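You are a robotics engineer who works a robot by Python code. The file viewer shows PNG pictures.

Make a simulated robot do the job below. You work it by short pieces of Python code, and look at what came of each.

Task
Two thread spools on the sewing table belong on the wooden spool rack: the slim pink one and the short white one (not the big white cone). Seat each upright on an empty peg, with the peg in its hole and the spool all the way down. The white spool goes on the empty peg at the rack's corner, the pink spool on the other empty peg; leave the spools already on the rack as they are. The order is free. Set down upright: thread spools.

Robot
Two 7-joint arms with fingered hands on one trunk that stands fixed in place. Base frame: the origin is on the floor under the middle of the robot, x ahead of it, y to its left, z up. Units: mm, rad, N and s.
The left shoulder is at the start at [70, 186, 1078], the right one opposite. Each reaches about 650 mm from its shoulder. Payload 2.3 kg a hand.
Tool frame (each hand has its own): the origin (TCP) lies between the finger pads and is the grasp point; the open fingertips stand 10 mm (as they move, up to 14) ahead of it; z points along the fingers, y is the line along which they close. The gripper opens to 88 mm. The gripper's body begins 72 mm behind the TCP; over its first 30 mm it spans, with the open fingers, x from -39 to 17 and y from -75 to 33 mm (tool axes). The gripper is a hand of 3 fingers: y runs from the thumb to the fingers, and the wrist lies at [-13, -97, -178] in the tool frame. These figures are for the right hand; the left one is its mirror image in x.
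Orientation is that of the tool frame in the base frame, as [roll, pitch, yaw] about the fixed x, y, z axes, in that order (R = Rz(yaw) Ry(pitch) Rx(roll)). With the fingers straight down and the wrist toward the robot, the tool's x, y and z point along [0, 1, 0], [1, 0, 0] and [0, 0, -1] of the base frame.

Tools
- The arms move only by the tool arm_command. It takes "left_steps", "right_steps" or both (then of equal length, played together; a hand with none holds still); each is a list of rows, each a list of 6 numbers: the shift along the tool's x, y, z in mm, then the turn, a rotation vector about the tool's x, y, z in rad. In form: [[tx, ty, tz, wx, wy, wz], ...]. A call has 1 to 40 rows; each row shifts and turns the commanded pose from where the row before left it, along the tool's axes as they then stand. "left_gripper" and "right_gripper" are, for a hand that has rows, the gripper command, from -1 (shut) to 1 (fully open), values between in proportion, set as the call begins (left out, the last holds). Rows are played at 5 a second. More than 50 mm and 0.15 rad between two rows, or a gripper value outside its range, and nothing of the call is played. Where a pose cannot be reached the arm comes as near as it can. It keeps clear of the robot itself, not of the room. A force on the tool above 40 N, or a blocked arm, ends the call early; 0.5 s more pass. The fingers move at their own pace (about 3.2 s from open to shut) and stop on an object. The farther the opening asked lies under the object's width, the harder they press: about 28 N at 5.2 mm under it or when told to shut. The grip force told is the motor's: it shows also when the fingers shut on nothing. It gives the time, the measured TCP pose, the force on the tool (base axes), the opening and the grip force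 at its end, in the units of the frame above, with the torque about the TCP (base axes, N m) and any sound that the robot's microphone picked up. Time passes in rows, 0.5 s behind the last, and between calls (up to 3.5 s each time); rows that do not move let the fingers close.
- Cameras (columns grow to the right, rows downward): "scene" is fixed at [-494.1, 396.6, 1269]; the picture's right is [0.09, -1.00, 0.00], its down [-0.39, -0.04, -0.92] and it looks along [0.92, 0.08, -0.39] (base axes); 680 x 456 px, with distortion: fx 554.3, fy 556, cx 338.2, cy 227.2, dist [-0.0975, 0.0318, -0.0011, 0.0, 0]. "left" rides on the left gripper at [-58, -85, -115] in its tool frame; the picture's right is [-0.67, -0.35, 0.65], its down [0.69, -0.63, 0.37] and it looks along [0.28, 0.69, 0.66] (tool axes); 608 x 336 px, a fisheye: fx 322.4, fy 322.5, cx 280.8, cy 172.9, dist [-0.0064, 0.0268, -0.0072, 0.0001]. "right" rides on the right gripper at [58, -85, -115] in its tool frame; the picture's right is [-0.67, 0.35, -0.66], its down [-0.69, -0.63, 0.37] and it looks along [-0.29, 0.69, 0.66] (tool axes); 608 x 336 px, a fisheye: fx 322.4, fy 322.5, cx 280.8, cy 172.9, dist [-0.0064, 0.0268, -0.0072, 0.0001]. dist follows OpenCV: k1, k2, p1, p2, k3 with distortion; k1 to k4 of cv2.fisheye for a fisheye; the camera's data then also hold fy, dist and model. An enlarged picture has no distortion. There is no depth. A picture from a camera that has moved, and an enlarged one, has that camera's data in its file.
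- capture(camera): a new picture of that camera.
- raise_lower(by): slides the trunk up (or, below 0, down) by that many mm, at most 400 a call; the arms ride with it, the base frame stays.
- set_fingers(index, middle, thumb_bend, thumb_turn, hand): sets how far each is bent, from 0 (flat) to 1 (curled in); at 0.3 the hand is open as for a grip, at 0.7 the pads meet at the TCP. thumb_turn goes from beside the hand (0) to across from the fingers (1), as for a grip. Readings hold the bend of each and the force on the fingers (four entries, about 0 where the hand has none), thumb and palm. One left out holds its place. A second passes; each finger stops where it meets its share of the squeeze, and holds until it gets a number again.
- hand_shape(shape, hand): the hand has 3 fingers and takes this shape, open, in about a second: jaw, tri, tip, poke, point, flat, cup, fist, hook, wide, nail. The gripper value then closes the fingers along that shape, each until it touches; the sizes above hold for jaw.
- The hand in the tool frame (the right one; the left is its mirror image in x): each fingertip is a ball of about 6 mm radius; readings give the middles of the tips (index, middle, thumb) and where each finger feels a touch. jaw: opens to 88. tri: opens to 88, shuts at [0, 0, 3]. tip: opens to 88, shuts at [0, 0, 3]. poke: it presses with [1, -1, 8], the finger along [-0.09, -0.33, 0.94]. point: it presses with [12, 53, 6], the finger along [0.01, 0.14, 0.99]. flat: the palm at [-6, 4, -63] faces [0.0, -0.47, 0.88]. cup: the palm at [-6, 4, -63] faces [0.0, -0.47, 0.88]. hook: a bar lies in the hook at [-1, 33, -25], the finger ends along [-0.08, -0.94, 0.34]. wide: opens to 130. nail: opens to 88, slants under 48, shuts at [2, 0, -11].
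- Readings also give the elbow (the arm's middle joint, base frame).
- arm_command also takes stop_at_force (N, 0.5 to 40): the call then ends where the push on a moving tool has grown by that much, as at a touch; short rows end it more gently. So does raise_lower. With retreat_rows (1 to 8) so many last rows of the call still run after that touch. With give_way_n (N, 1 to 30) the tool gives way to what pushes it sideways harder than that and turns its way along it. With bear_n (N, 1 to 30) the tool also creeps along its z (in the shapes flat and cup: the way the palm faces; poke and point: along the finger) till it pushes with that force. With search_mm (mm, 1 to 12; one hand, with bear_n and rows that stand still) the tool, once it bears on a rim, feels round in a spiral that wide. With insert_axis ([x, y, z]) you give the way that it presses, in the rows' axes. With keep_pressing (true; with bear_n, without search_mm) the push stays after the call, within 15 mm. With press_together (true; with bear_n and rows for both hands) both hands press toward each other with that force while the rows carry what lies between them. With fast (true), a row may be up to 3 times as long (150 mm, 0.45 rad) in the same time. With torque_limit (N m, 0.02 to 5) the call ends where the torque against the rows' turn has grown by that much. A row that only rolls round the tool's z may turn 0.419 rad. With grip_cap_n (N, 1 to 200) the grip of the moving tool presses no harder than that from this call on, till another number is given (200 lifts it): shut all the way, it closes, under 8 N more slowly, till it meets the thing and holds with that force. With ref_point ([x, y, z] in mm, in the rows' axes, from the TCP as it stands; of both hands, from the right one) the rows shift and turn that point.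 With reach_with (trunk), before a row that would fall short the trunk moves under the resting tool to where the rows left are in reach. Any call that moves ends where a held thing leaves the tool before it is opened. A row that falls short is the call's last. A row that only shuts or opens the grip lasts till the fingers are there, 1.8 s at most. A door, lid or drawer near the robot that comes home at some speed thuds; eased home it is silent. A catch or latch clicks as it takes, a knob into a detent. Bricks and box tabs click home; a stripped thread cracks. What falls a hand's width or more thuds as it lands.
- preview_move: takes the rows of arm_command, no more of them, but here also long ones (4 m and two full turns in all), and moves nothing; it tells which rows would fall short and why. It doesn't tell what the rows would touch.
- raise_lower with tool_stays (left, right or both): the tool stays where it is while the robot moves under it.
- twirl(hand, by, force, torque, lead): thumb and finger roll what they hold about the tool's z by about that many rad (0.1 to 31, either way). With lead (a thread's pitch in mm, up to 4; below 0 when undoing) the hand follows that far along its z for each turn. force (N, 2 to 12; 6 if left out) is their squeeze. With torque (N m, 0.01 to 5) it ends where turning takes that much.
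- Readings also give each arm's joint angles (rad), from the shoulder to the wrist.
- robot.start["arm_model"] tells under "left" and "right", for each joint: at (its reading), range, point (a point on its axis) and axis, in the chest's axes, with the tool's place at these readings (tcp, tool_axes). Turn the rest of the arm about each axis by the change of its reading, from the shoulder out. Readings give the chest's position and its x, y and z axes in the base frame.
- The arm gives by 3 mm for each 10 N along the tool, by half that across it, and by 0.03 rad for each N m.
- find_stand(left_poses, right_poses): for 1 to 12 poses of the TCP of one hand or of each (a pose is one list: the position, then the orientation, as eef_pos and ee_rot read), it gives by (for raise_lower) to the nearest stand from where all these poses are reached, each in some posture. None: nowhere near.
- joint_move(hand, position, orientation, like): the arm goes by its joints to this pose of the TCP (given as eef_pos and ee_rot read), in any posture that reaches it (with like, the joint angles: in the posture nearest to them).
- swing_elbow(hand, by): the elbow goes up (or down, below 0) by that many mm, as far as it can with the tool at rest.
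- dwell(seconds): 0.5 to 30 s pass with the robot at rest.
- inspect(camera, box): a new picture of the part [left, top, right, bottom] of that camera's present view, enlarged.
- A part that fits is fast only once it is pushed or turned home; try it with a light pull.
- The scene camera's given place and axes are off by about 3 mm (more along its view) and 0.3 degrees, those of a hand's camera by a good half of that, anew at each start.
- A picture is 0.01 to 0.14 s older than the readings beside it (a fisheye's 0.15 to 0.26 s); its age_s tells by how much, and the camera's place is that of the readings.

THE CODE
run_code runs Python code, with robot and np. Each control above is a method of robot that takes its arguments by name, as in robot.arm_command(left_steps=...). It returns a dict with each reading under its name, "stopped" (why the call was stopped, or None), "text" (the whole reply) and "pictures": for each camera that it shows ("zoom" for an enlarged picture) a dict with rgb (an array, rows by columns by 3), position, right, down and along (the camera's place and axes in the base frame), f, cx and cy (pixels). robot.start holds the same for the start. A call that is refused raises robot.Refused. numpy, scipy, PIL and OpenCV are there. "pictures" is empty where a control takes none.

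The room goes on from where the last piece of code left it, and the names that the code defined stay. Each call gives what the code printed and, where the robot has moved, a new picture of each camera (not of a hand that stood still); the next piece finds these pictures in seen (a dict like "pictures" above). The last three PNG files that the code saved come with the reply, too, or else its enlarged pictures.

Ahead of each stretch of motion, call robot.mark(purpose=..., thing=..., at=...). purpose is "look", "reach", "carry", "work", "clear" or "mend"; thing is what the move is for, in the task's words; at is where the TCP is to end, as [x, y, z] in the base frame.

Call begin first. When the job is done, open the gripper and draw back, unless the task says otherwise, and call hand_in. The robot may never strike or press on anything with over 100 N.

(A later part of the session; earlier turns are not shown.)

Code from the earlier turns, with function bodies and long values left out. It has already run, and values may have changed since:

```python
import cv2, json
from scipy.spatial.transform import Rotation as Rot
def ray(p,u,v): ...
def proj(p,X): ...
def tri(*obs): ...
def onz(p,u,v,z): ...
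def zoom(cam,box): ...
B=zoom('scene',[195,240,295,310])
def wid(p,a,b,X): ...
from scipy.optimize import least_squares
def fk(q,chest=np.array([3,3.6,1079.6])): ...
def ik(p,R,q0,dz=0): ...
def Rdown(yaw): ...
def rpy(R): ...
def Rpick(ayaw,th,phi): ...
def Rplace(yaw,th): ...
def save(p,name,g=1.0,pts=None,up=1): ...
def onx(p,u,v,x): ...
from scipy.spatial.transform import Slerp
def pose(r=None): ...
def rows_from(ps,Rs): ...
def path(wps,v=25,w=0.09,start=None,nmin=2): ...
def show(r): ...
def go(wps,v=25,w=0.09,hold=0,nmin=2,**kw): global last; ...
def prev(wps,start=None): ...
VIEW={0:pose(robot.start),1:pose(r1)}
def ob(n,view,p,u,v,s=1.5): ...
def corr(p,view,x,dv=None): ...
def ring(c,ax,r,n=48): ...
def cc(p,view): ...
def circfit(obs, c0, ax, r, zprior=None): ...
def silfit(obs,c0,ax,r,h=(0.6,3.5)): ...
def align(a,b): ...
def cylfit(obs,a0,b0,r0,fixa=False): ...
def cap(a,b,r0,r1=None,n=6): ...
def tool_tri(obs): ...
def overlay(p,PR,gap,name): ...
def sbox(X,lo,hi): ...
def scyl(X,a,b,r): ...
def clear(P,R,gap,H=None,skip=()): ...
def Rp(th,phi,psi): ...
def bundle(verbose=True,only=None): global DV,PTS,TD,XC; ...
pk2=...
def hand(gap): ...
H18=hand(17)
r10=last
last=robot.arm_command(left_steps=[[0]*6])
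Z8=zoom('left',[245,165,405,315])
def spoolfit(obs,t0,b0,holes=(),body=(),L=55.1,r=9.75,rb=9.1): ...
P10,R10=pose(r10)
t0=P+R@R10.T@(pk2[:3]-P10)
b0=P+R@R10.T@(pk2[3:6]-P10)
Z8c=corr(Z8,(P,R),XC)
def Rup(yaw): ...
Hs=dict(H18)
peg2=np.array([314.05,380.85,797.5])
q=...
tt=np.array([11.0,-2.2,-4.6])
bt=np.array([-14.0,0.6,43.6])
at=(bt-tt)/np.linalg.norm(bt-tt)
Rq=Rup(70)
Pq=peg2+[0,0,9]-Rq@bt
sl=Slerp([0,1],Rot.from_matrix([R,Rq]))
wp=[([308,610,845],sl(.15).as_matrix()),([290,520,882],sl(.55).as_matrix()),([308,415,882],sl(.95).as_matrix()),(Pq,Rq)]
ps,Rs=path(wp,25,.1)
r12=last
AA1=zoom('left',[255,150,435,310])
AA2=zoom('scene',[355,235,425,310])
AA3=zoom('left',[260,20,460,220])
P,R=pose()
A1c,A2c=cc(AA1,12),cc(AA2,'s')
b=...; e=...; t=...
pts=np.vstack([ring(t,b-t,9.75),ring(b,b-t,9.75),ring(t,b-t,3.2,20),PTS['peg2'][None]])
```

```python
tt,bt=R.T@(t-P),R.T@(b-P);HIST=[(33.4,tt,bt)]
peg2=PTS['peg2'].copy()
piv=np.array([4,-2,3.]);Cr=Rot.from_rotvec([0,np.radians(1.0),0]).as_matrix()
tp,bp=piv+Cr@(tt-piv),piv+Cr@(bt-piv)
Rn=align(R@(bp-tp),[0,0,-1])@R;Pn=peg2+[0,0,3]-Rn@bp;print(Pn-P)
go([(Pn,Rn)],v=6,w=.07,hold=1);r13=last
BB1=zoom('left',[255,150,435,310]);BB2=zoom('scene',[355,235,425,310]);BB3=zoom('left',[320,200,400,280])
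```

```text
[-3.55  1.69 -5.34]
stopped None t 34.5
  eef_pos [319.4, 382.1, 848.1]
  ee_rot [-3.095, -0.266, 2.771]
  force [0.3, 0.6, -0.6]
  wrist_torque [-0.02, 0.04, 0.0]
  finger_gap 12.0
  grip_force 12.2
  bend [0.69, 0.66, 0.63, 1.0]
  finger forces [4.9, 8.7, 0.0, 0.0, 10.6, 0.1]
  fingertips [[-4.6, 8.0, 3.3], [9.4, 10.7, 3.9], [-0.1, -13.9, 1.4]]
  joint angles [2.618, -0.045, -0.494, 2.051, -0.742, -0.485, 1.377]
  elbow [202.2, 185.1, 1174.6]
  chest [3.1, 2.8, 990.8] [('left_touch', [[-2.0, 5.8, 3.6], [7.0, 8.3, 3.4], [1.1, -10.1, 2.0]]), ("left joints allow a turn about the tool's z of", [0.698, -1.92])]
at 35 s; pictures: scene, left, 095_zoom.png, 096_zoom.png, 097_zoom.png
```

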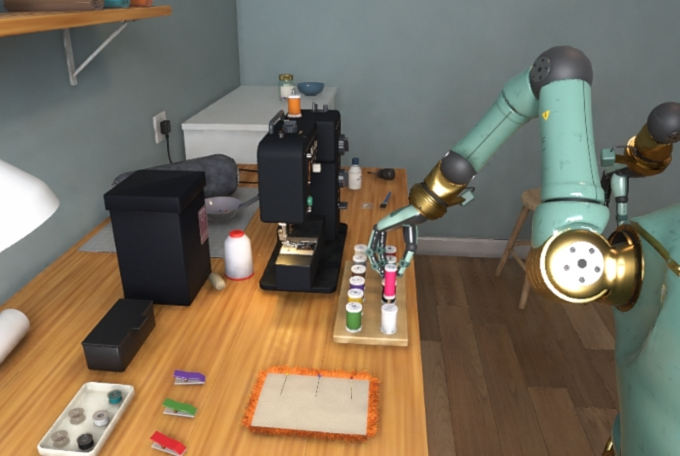

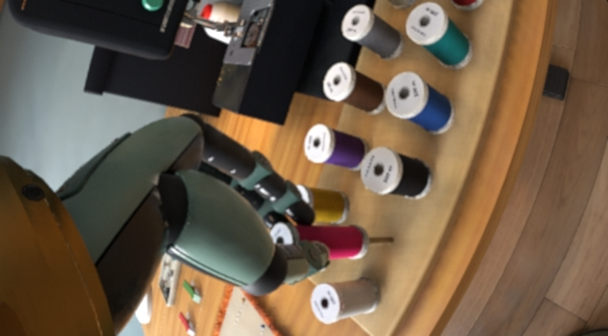

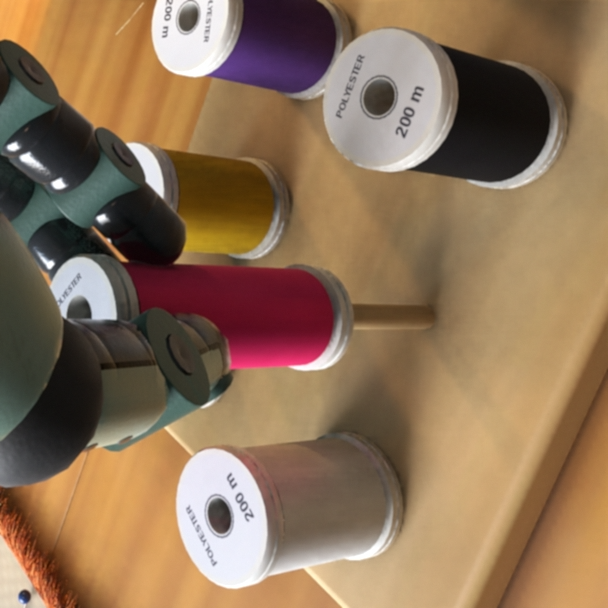

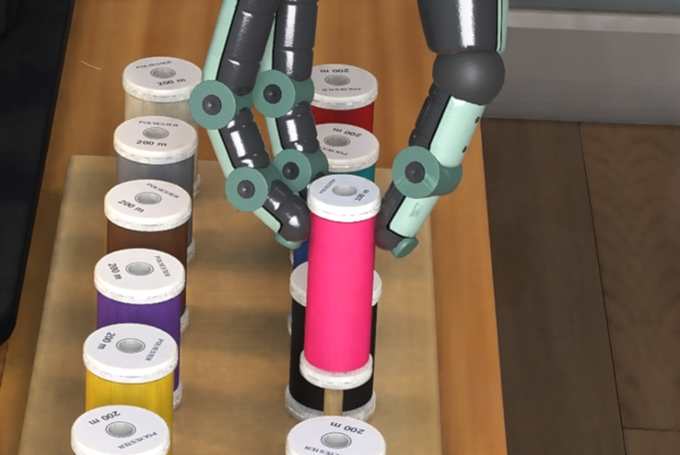

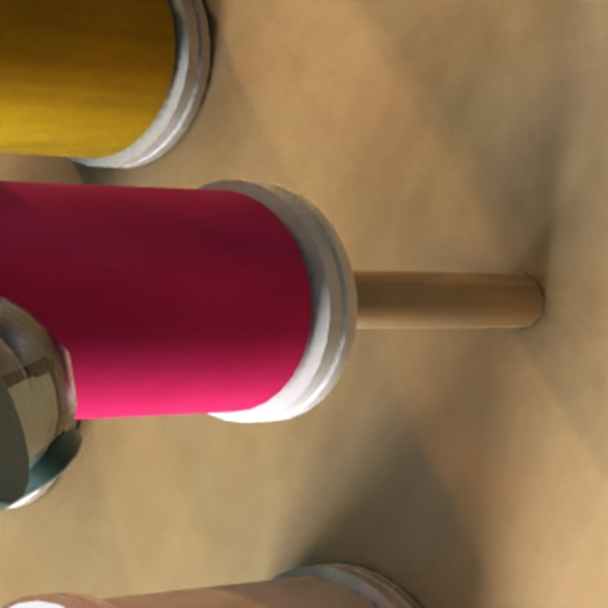

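```python
P,R=pose();Pn=P+[-.1,.4,0]
ps=[P]+[Pn-[0,0,d] for d in (1,2.5,4,6,9,13,17,21,25,29,33,36,38,39.5,41)]
last=robot.arm_command(left_steps=rows_from(np.array(ps),[R]*len(ps)),stop_at_force=3);show(last);r14=last
CC1=zoom('left',[255,150,435,310]);CC2=zoom('scene',[355,250,425,325]);CC3=zoom('left',[320,200,400,280])
```

```text
stopped stopped in row 15 (left hand): the force on the tool changed by as much as was asked; the commanded pose now lies on the row's line, as far along as the tool got t 38.0
  eef_pos [320.8, 380.7, 810.4]
  ee_rot [-3.095, -0.268, 2.773]
  force [0.7, 0.1, 1.2]
  wrist_torque [0.01, -0.01, -0.02]
  finger_gap 12.3
  grip_force 11.7
  bend [0.69, 0.66, 0.62, 1.0]
  finger forces [4.9, 9.0, 0.0, 0.1, 10.8, 0.0]
  fingertips [[-4.6, 8.0, 3.3], [9.4, 10.7, 3.9], [-0.1, -13.9, 1.4]]
  joint angles [2.449, -0.08, -0.527, 2.058, -0.74, -0.337, 1.473]
  elbow [233.9, 178.5, 1152.4]
  chest [3.2, 2.4, 990.8] [('left_touch', [[-1.5, 6.8, 4.2], [6.1, 8.3, 2.7], [0.9, -10.2, 2.2]]), ("left joints allow a turn about the tool's z of", [0.873, -2.094]), ('stopped in row 15 (left hand)', "the force on the tool changed by as much as was asked; the commanded pose now lies on the row's line, as far along as the tool got")]
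at 38 s; pictures: scene, left, 100_zoom.png, 101_zoom.png, 102_zoom.png
```

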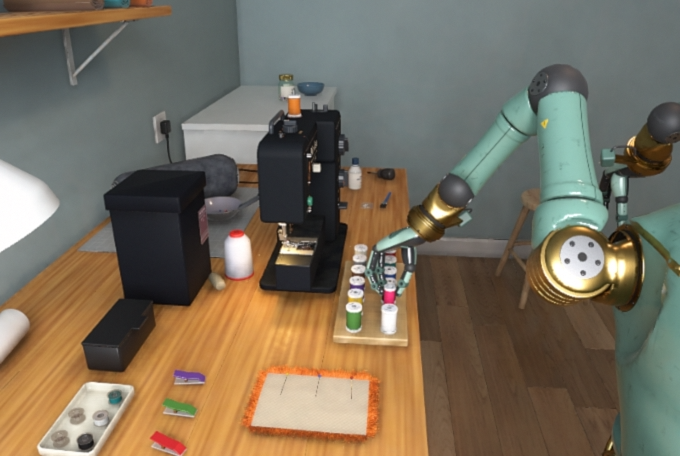

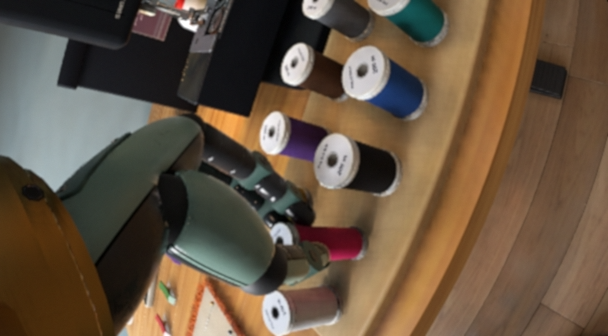

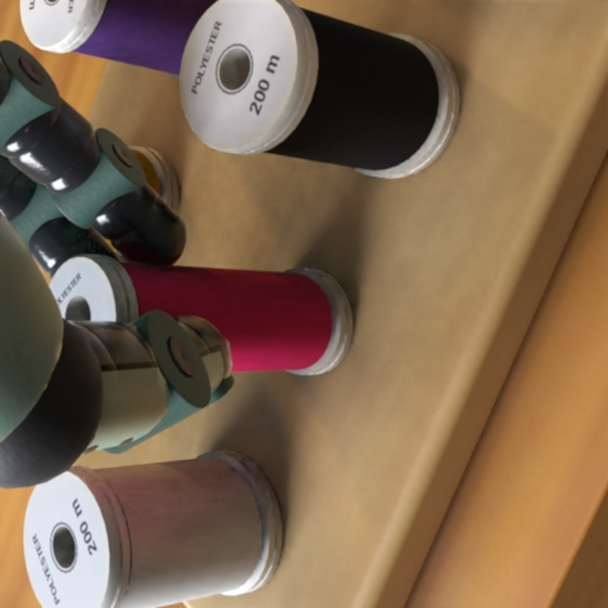

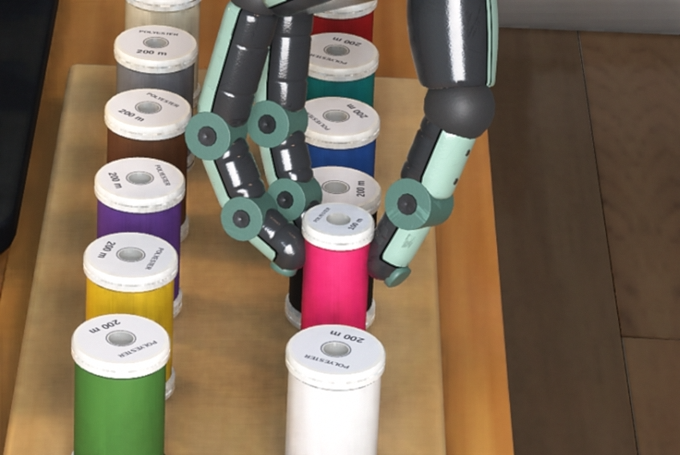

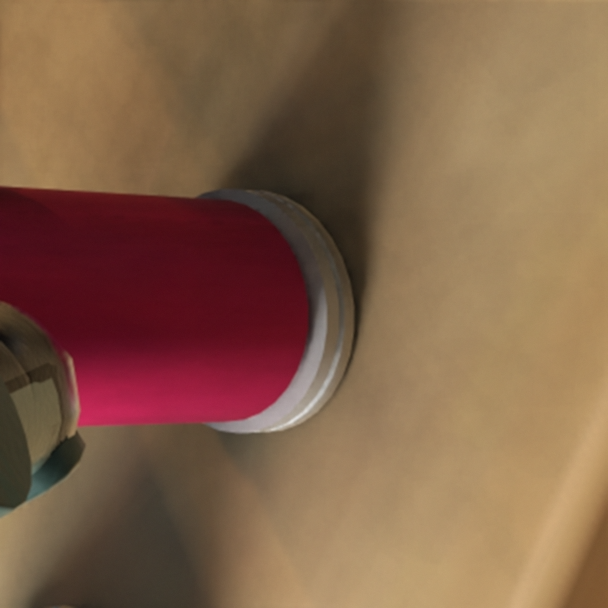

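```python
P,R=pose();print(clear(P,R,32,hand(32))[:3])
end=P+[10,-55,110]
robot.mark(purpose='clear',thing='pink spool',at=list(end))
last=robot.arm_command(left_steps=[[0]*6]*2,left_gripper=-0.27);show(last)
assert last['left_finger_gap']>26
go([(P+[1,0,35],R),(end,R)],v=22,hold=1);r15=last
DD1=zoom('scene',[325,235,425,350]);DD2=zoom('scene',[195,240,295,310])
q=corr(robot.capture(camera='left')['pictures']['left'],pose(),XC);print(proj(q,[[314,381,818],[270,381,805],[314,381,763]]))
```

```text
[(7.3, 'middle', 'spools'), (13.8, 'index', 'spools'), (27.4, 'thumb', 'spools')]
stopped None t 39.4
  eef_pos [320.8, 380.8, 809.9]
  ee_rot [-3.095, -0.268, 2.773]
  force [1.0, 0.0, -0.1]
  wrist_torque [0.04, 0.01, 0.03]
  finger_gap 32.9
  grip_force 0.2
  bend [0.56, 0.56, 0.56, 1.0]
  finger forces [0.0, 0.0, 0.0, 0.0, 0.1, 0.1]
  fingertips [[-5.3, 21.7, 3.1], [8.9, 21.1, 2.9], [0.6, -22.7, 2.1]]
  joint angles [2.447, -0.082, -0.527, 2.059, -0.74, -0.335, 1.475]
  elbow [233.9, 178.5, 1152.4]
  chest [3.5, 2.7, 990.8] [('left_mean force', [-0.19, 0.08, 0.58]), ('right_mean force', [0.06, 0.21, -0.09]), ("left joints allow a turn about the tool's z of", [0.873, -2.094])]
stopped None t 41.4
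  eef_pos [329.3, 327.6, 921.8]
  ee_rot [-3.095, -0.268, 2.773]
  force [0.4, 0.6, -0.1]
  wrist_torque [-0.01, 0.02, 0.01]
  finger_gap 33.0
  grip_force 0.1
  bend [0.56, 0.56, 0.56, 1.0]
  finger forces [0.0, 0.0, 0.0, 0.0, 0.0, 0.0]
  fingertips [[-5.3, 21.7, 3.1], [8.9, 21.1, 2.9], [0.6, -22.7, 2.1]]
  joint angles [2.859, -0.147, -0.311, 1.963, -0.555, -0.852, 1.225]
  elbow [155.7, 159.4, 1201.0]
  chest [3.1, 2.4, 990.8] [("left joints allow a turn about the tool's z of", [0.349, -1.571])]
[[349.6  221.74]
 [340.91 266.16]
 [386.47 223.58]]
at 41 s; pictures: scene, left, 106_zoom.png, 107_zoom.png
```

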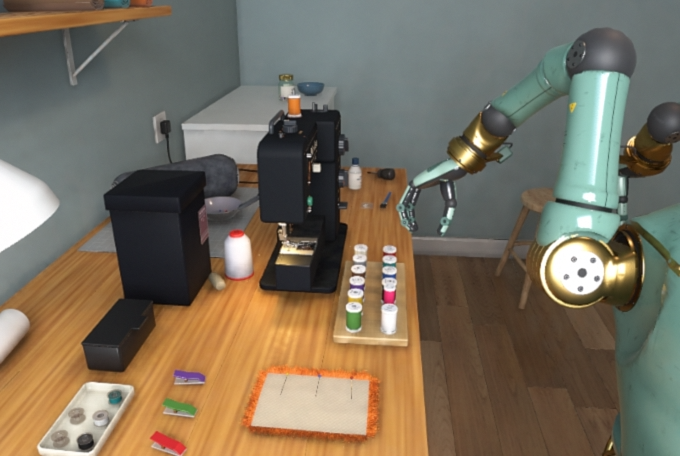

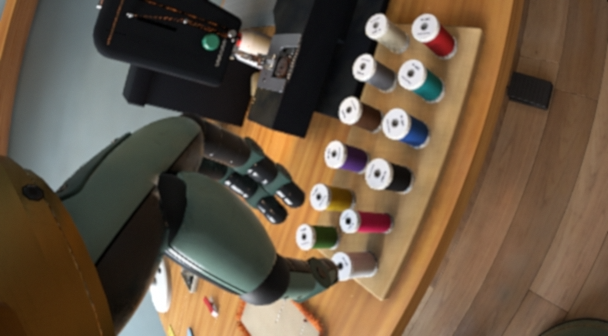

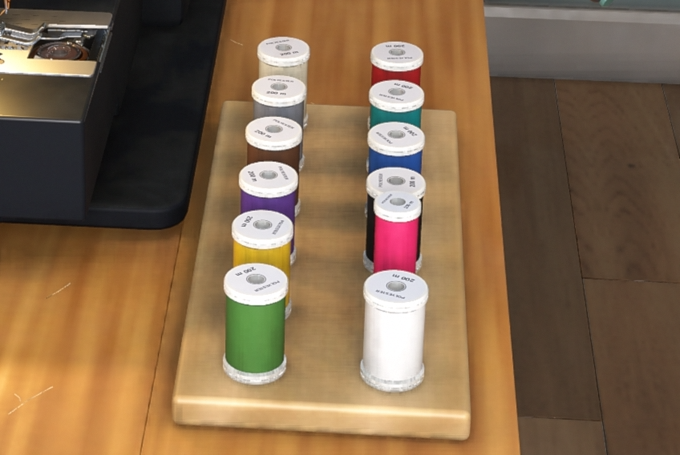

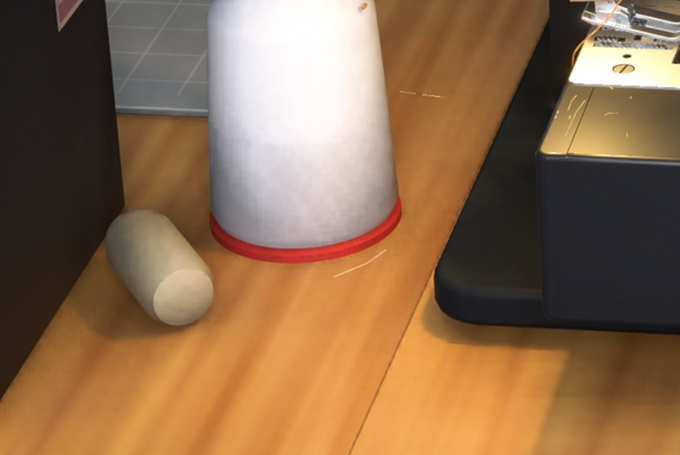

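```python
EE=zoom('left',[300,150,440,290]);q=corr(EE,pose(),XC);zb=PTS['peg1b'][2];print('board',zb)
pts=np.vstack([ring([*PTS['peg2'][:2],zb+55.1],[0,0,1],9.75),ring([*PTS['peg2'][:2],zb+.5],[0,0,1],9.75),ring([*PTS['peg1'][:2],zb+42.3],[0,0,1],13),ring([*PTS['peg1'][:2],zb+.5],[0,0,1],13),ring(PTS['black'],[0,0,1],13)])
save(q,'a.png',1,pts);save(cc(DD1,'s'),'b.png',1,pts)
print('pink top',onx(cc(DD1,'s'),397.5,201,314.1),'white top',onx(cc(DD1,'s'),396,285.5,270.3),'green top',onx(cc(DD1,'s'),256,279,270.1))
print('beige shift',onz(cc(DD2,'s'),182.5,296.5,760.5)-onz(cc(B,'s'),184,300,760.5))
```

```text
board 763.092340862173
pink top [314.1  380.72 820.07] white top [270.3  380.69 805.83] green top [270.1  437.   805.77]
beige shift [1.96 1.   0.  ]
at 41 s; pictures: a.png, b.png
```

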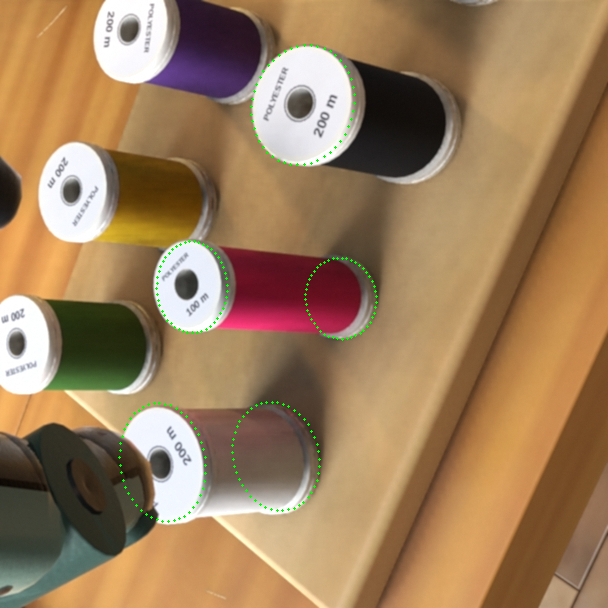

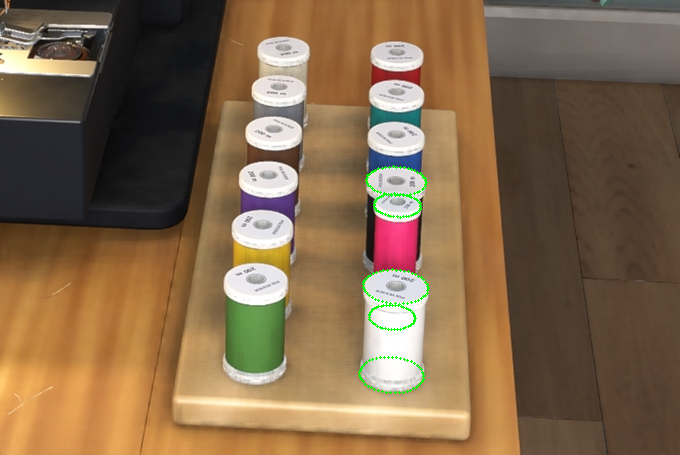

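Request:
hand_in()

```text
Handed in.
```

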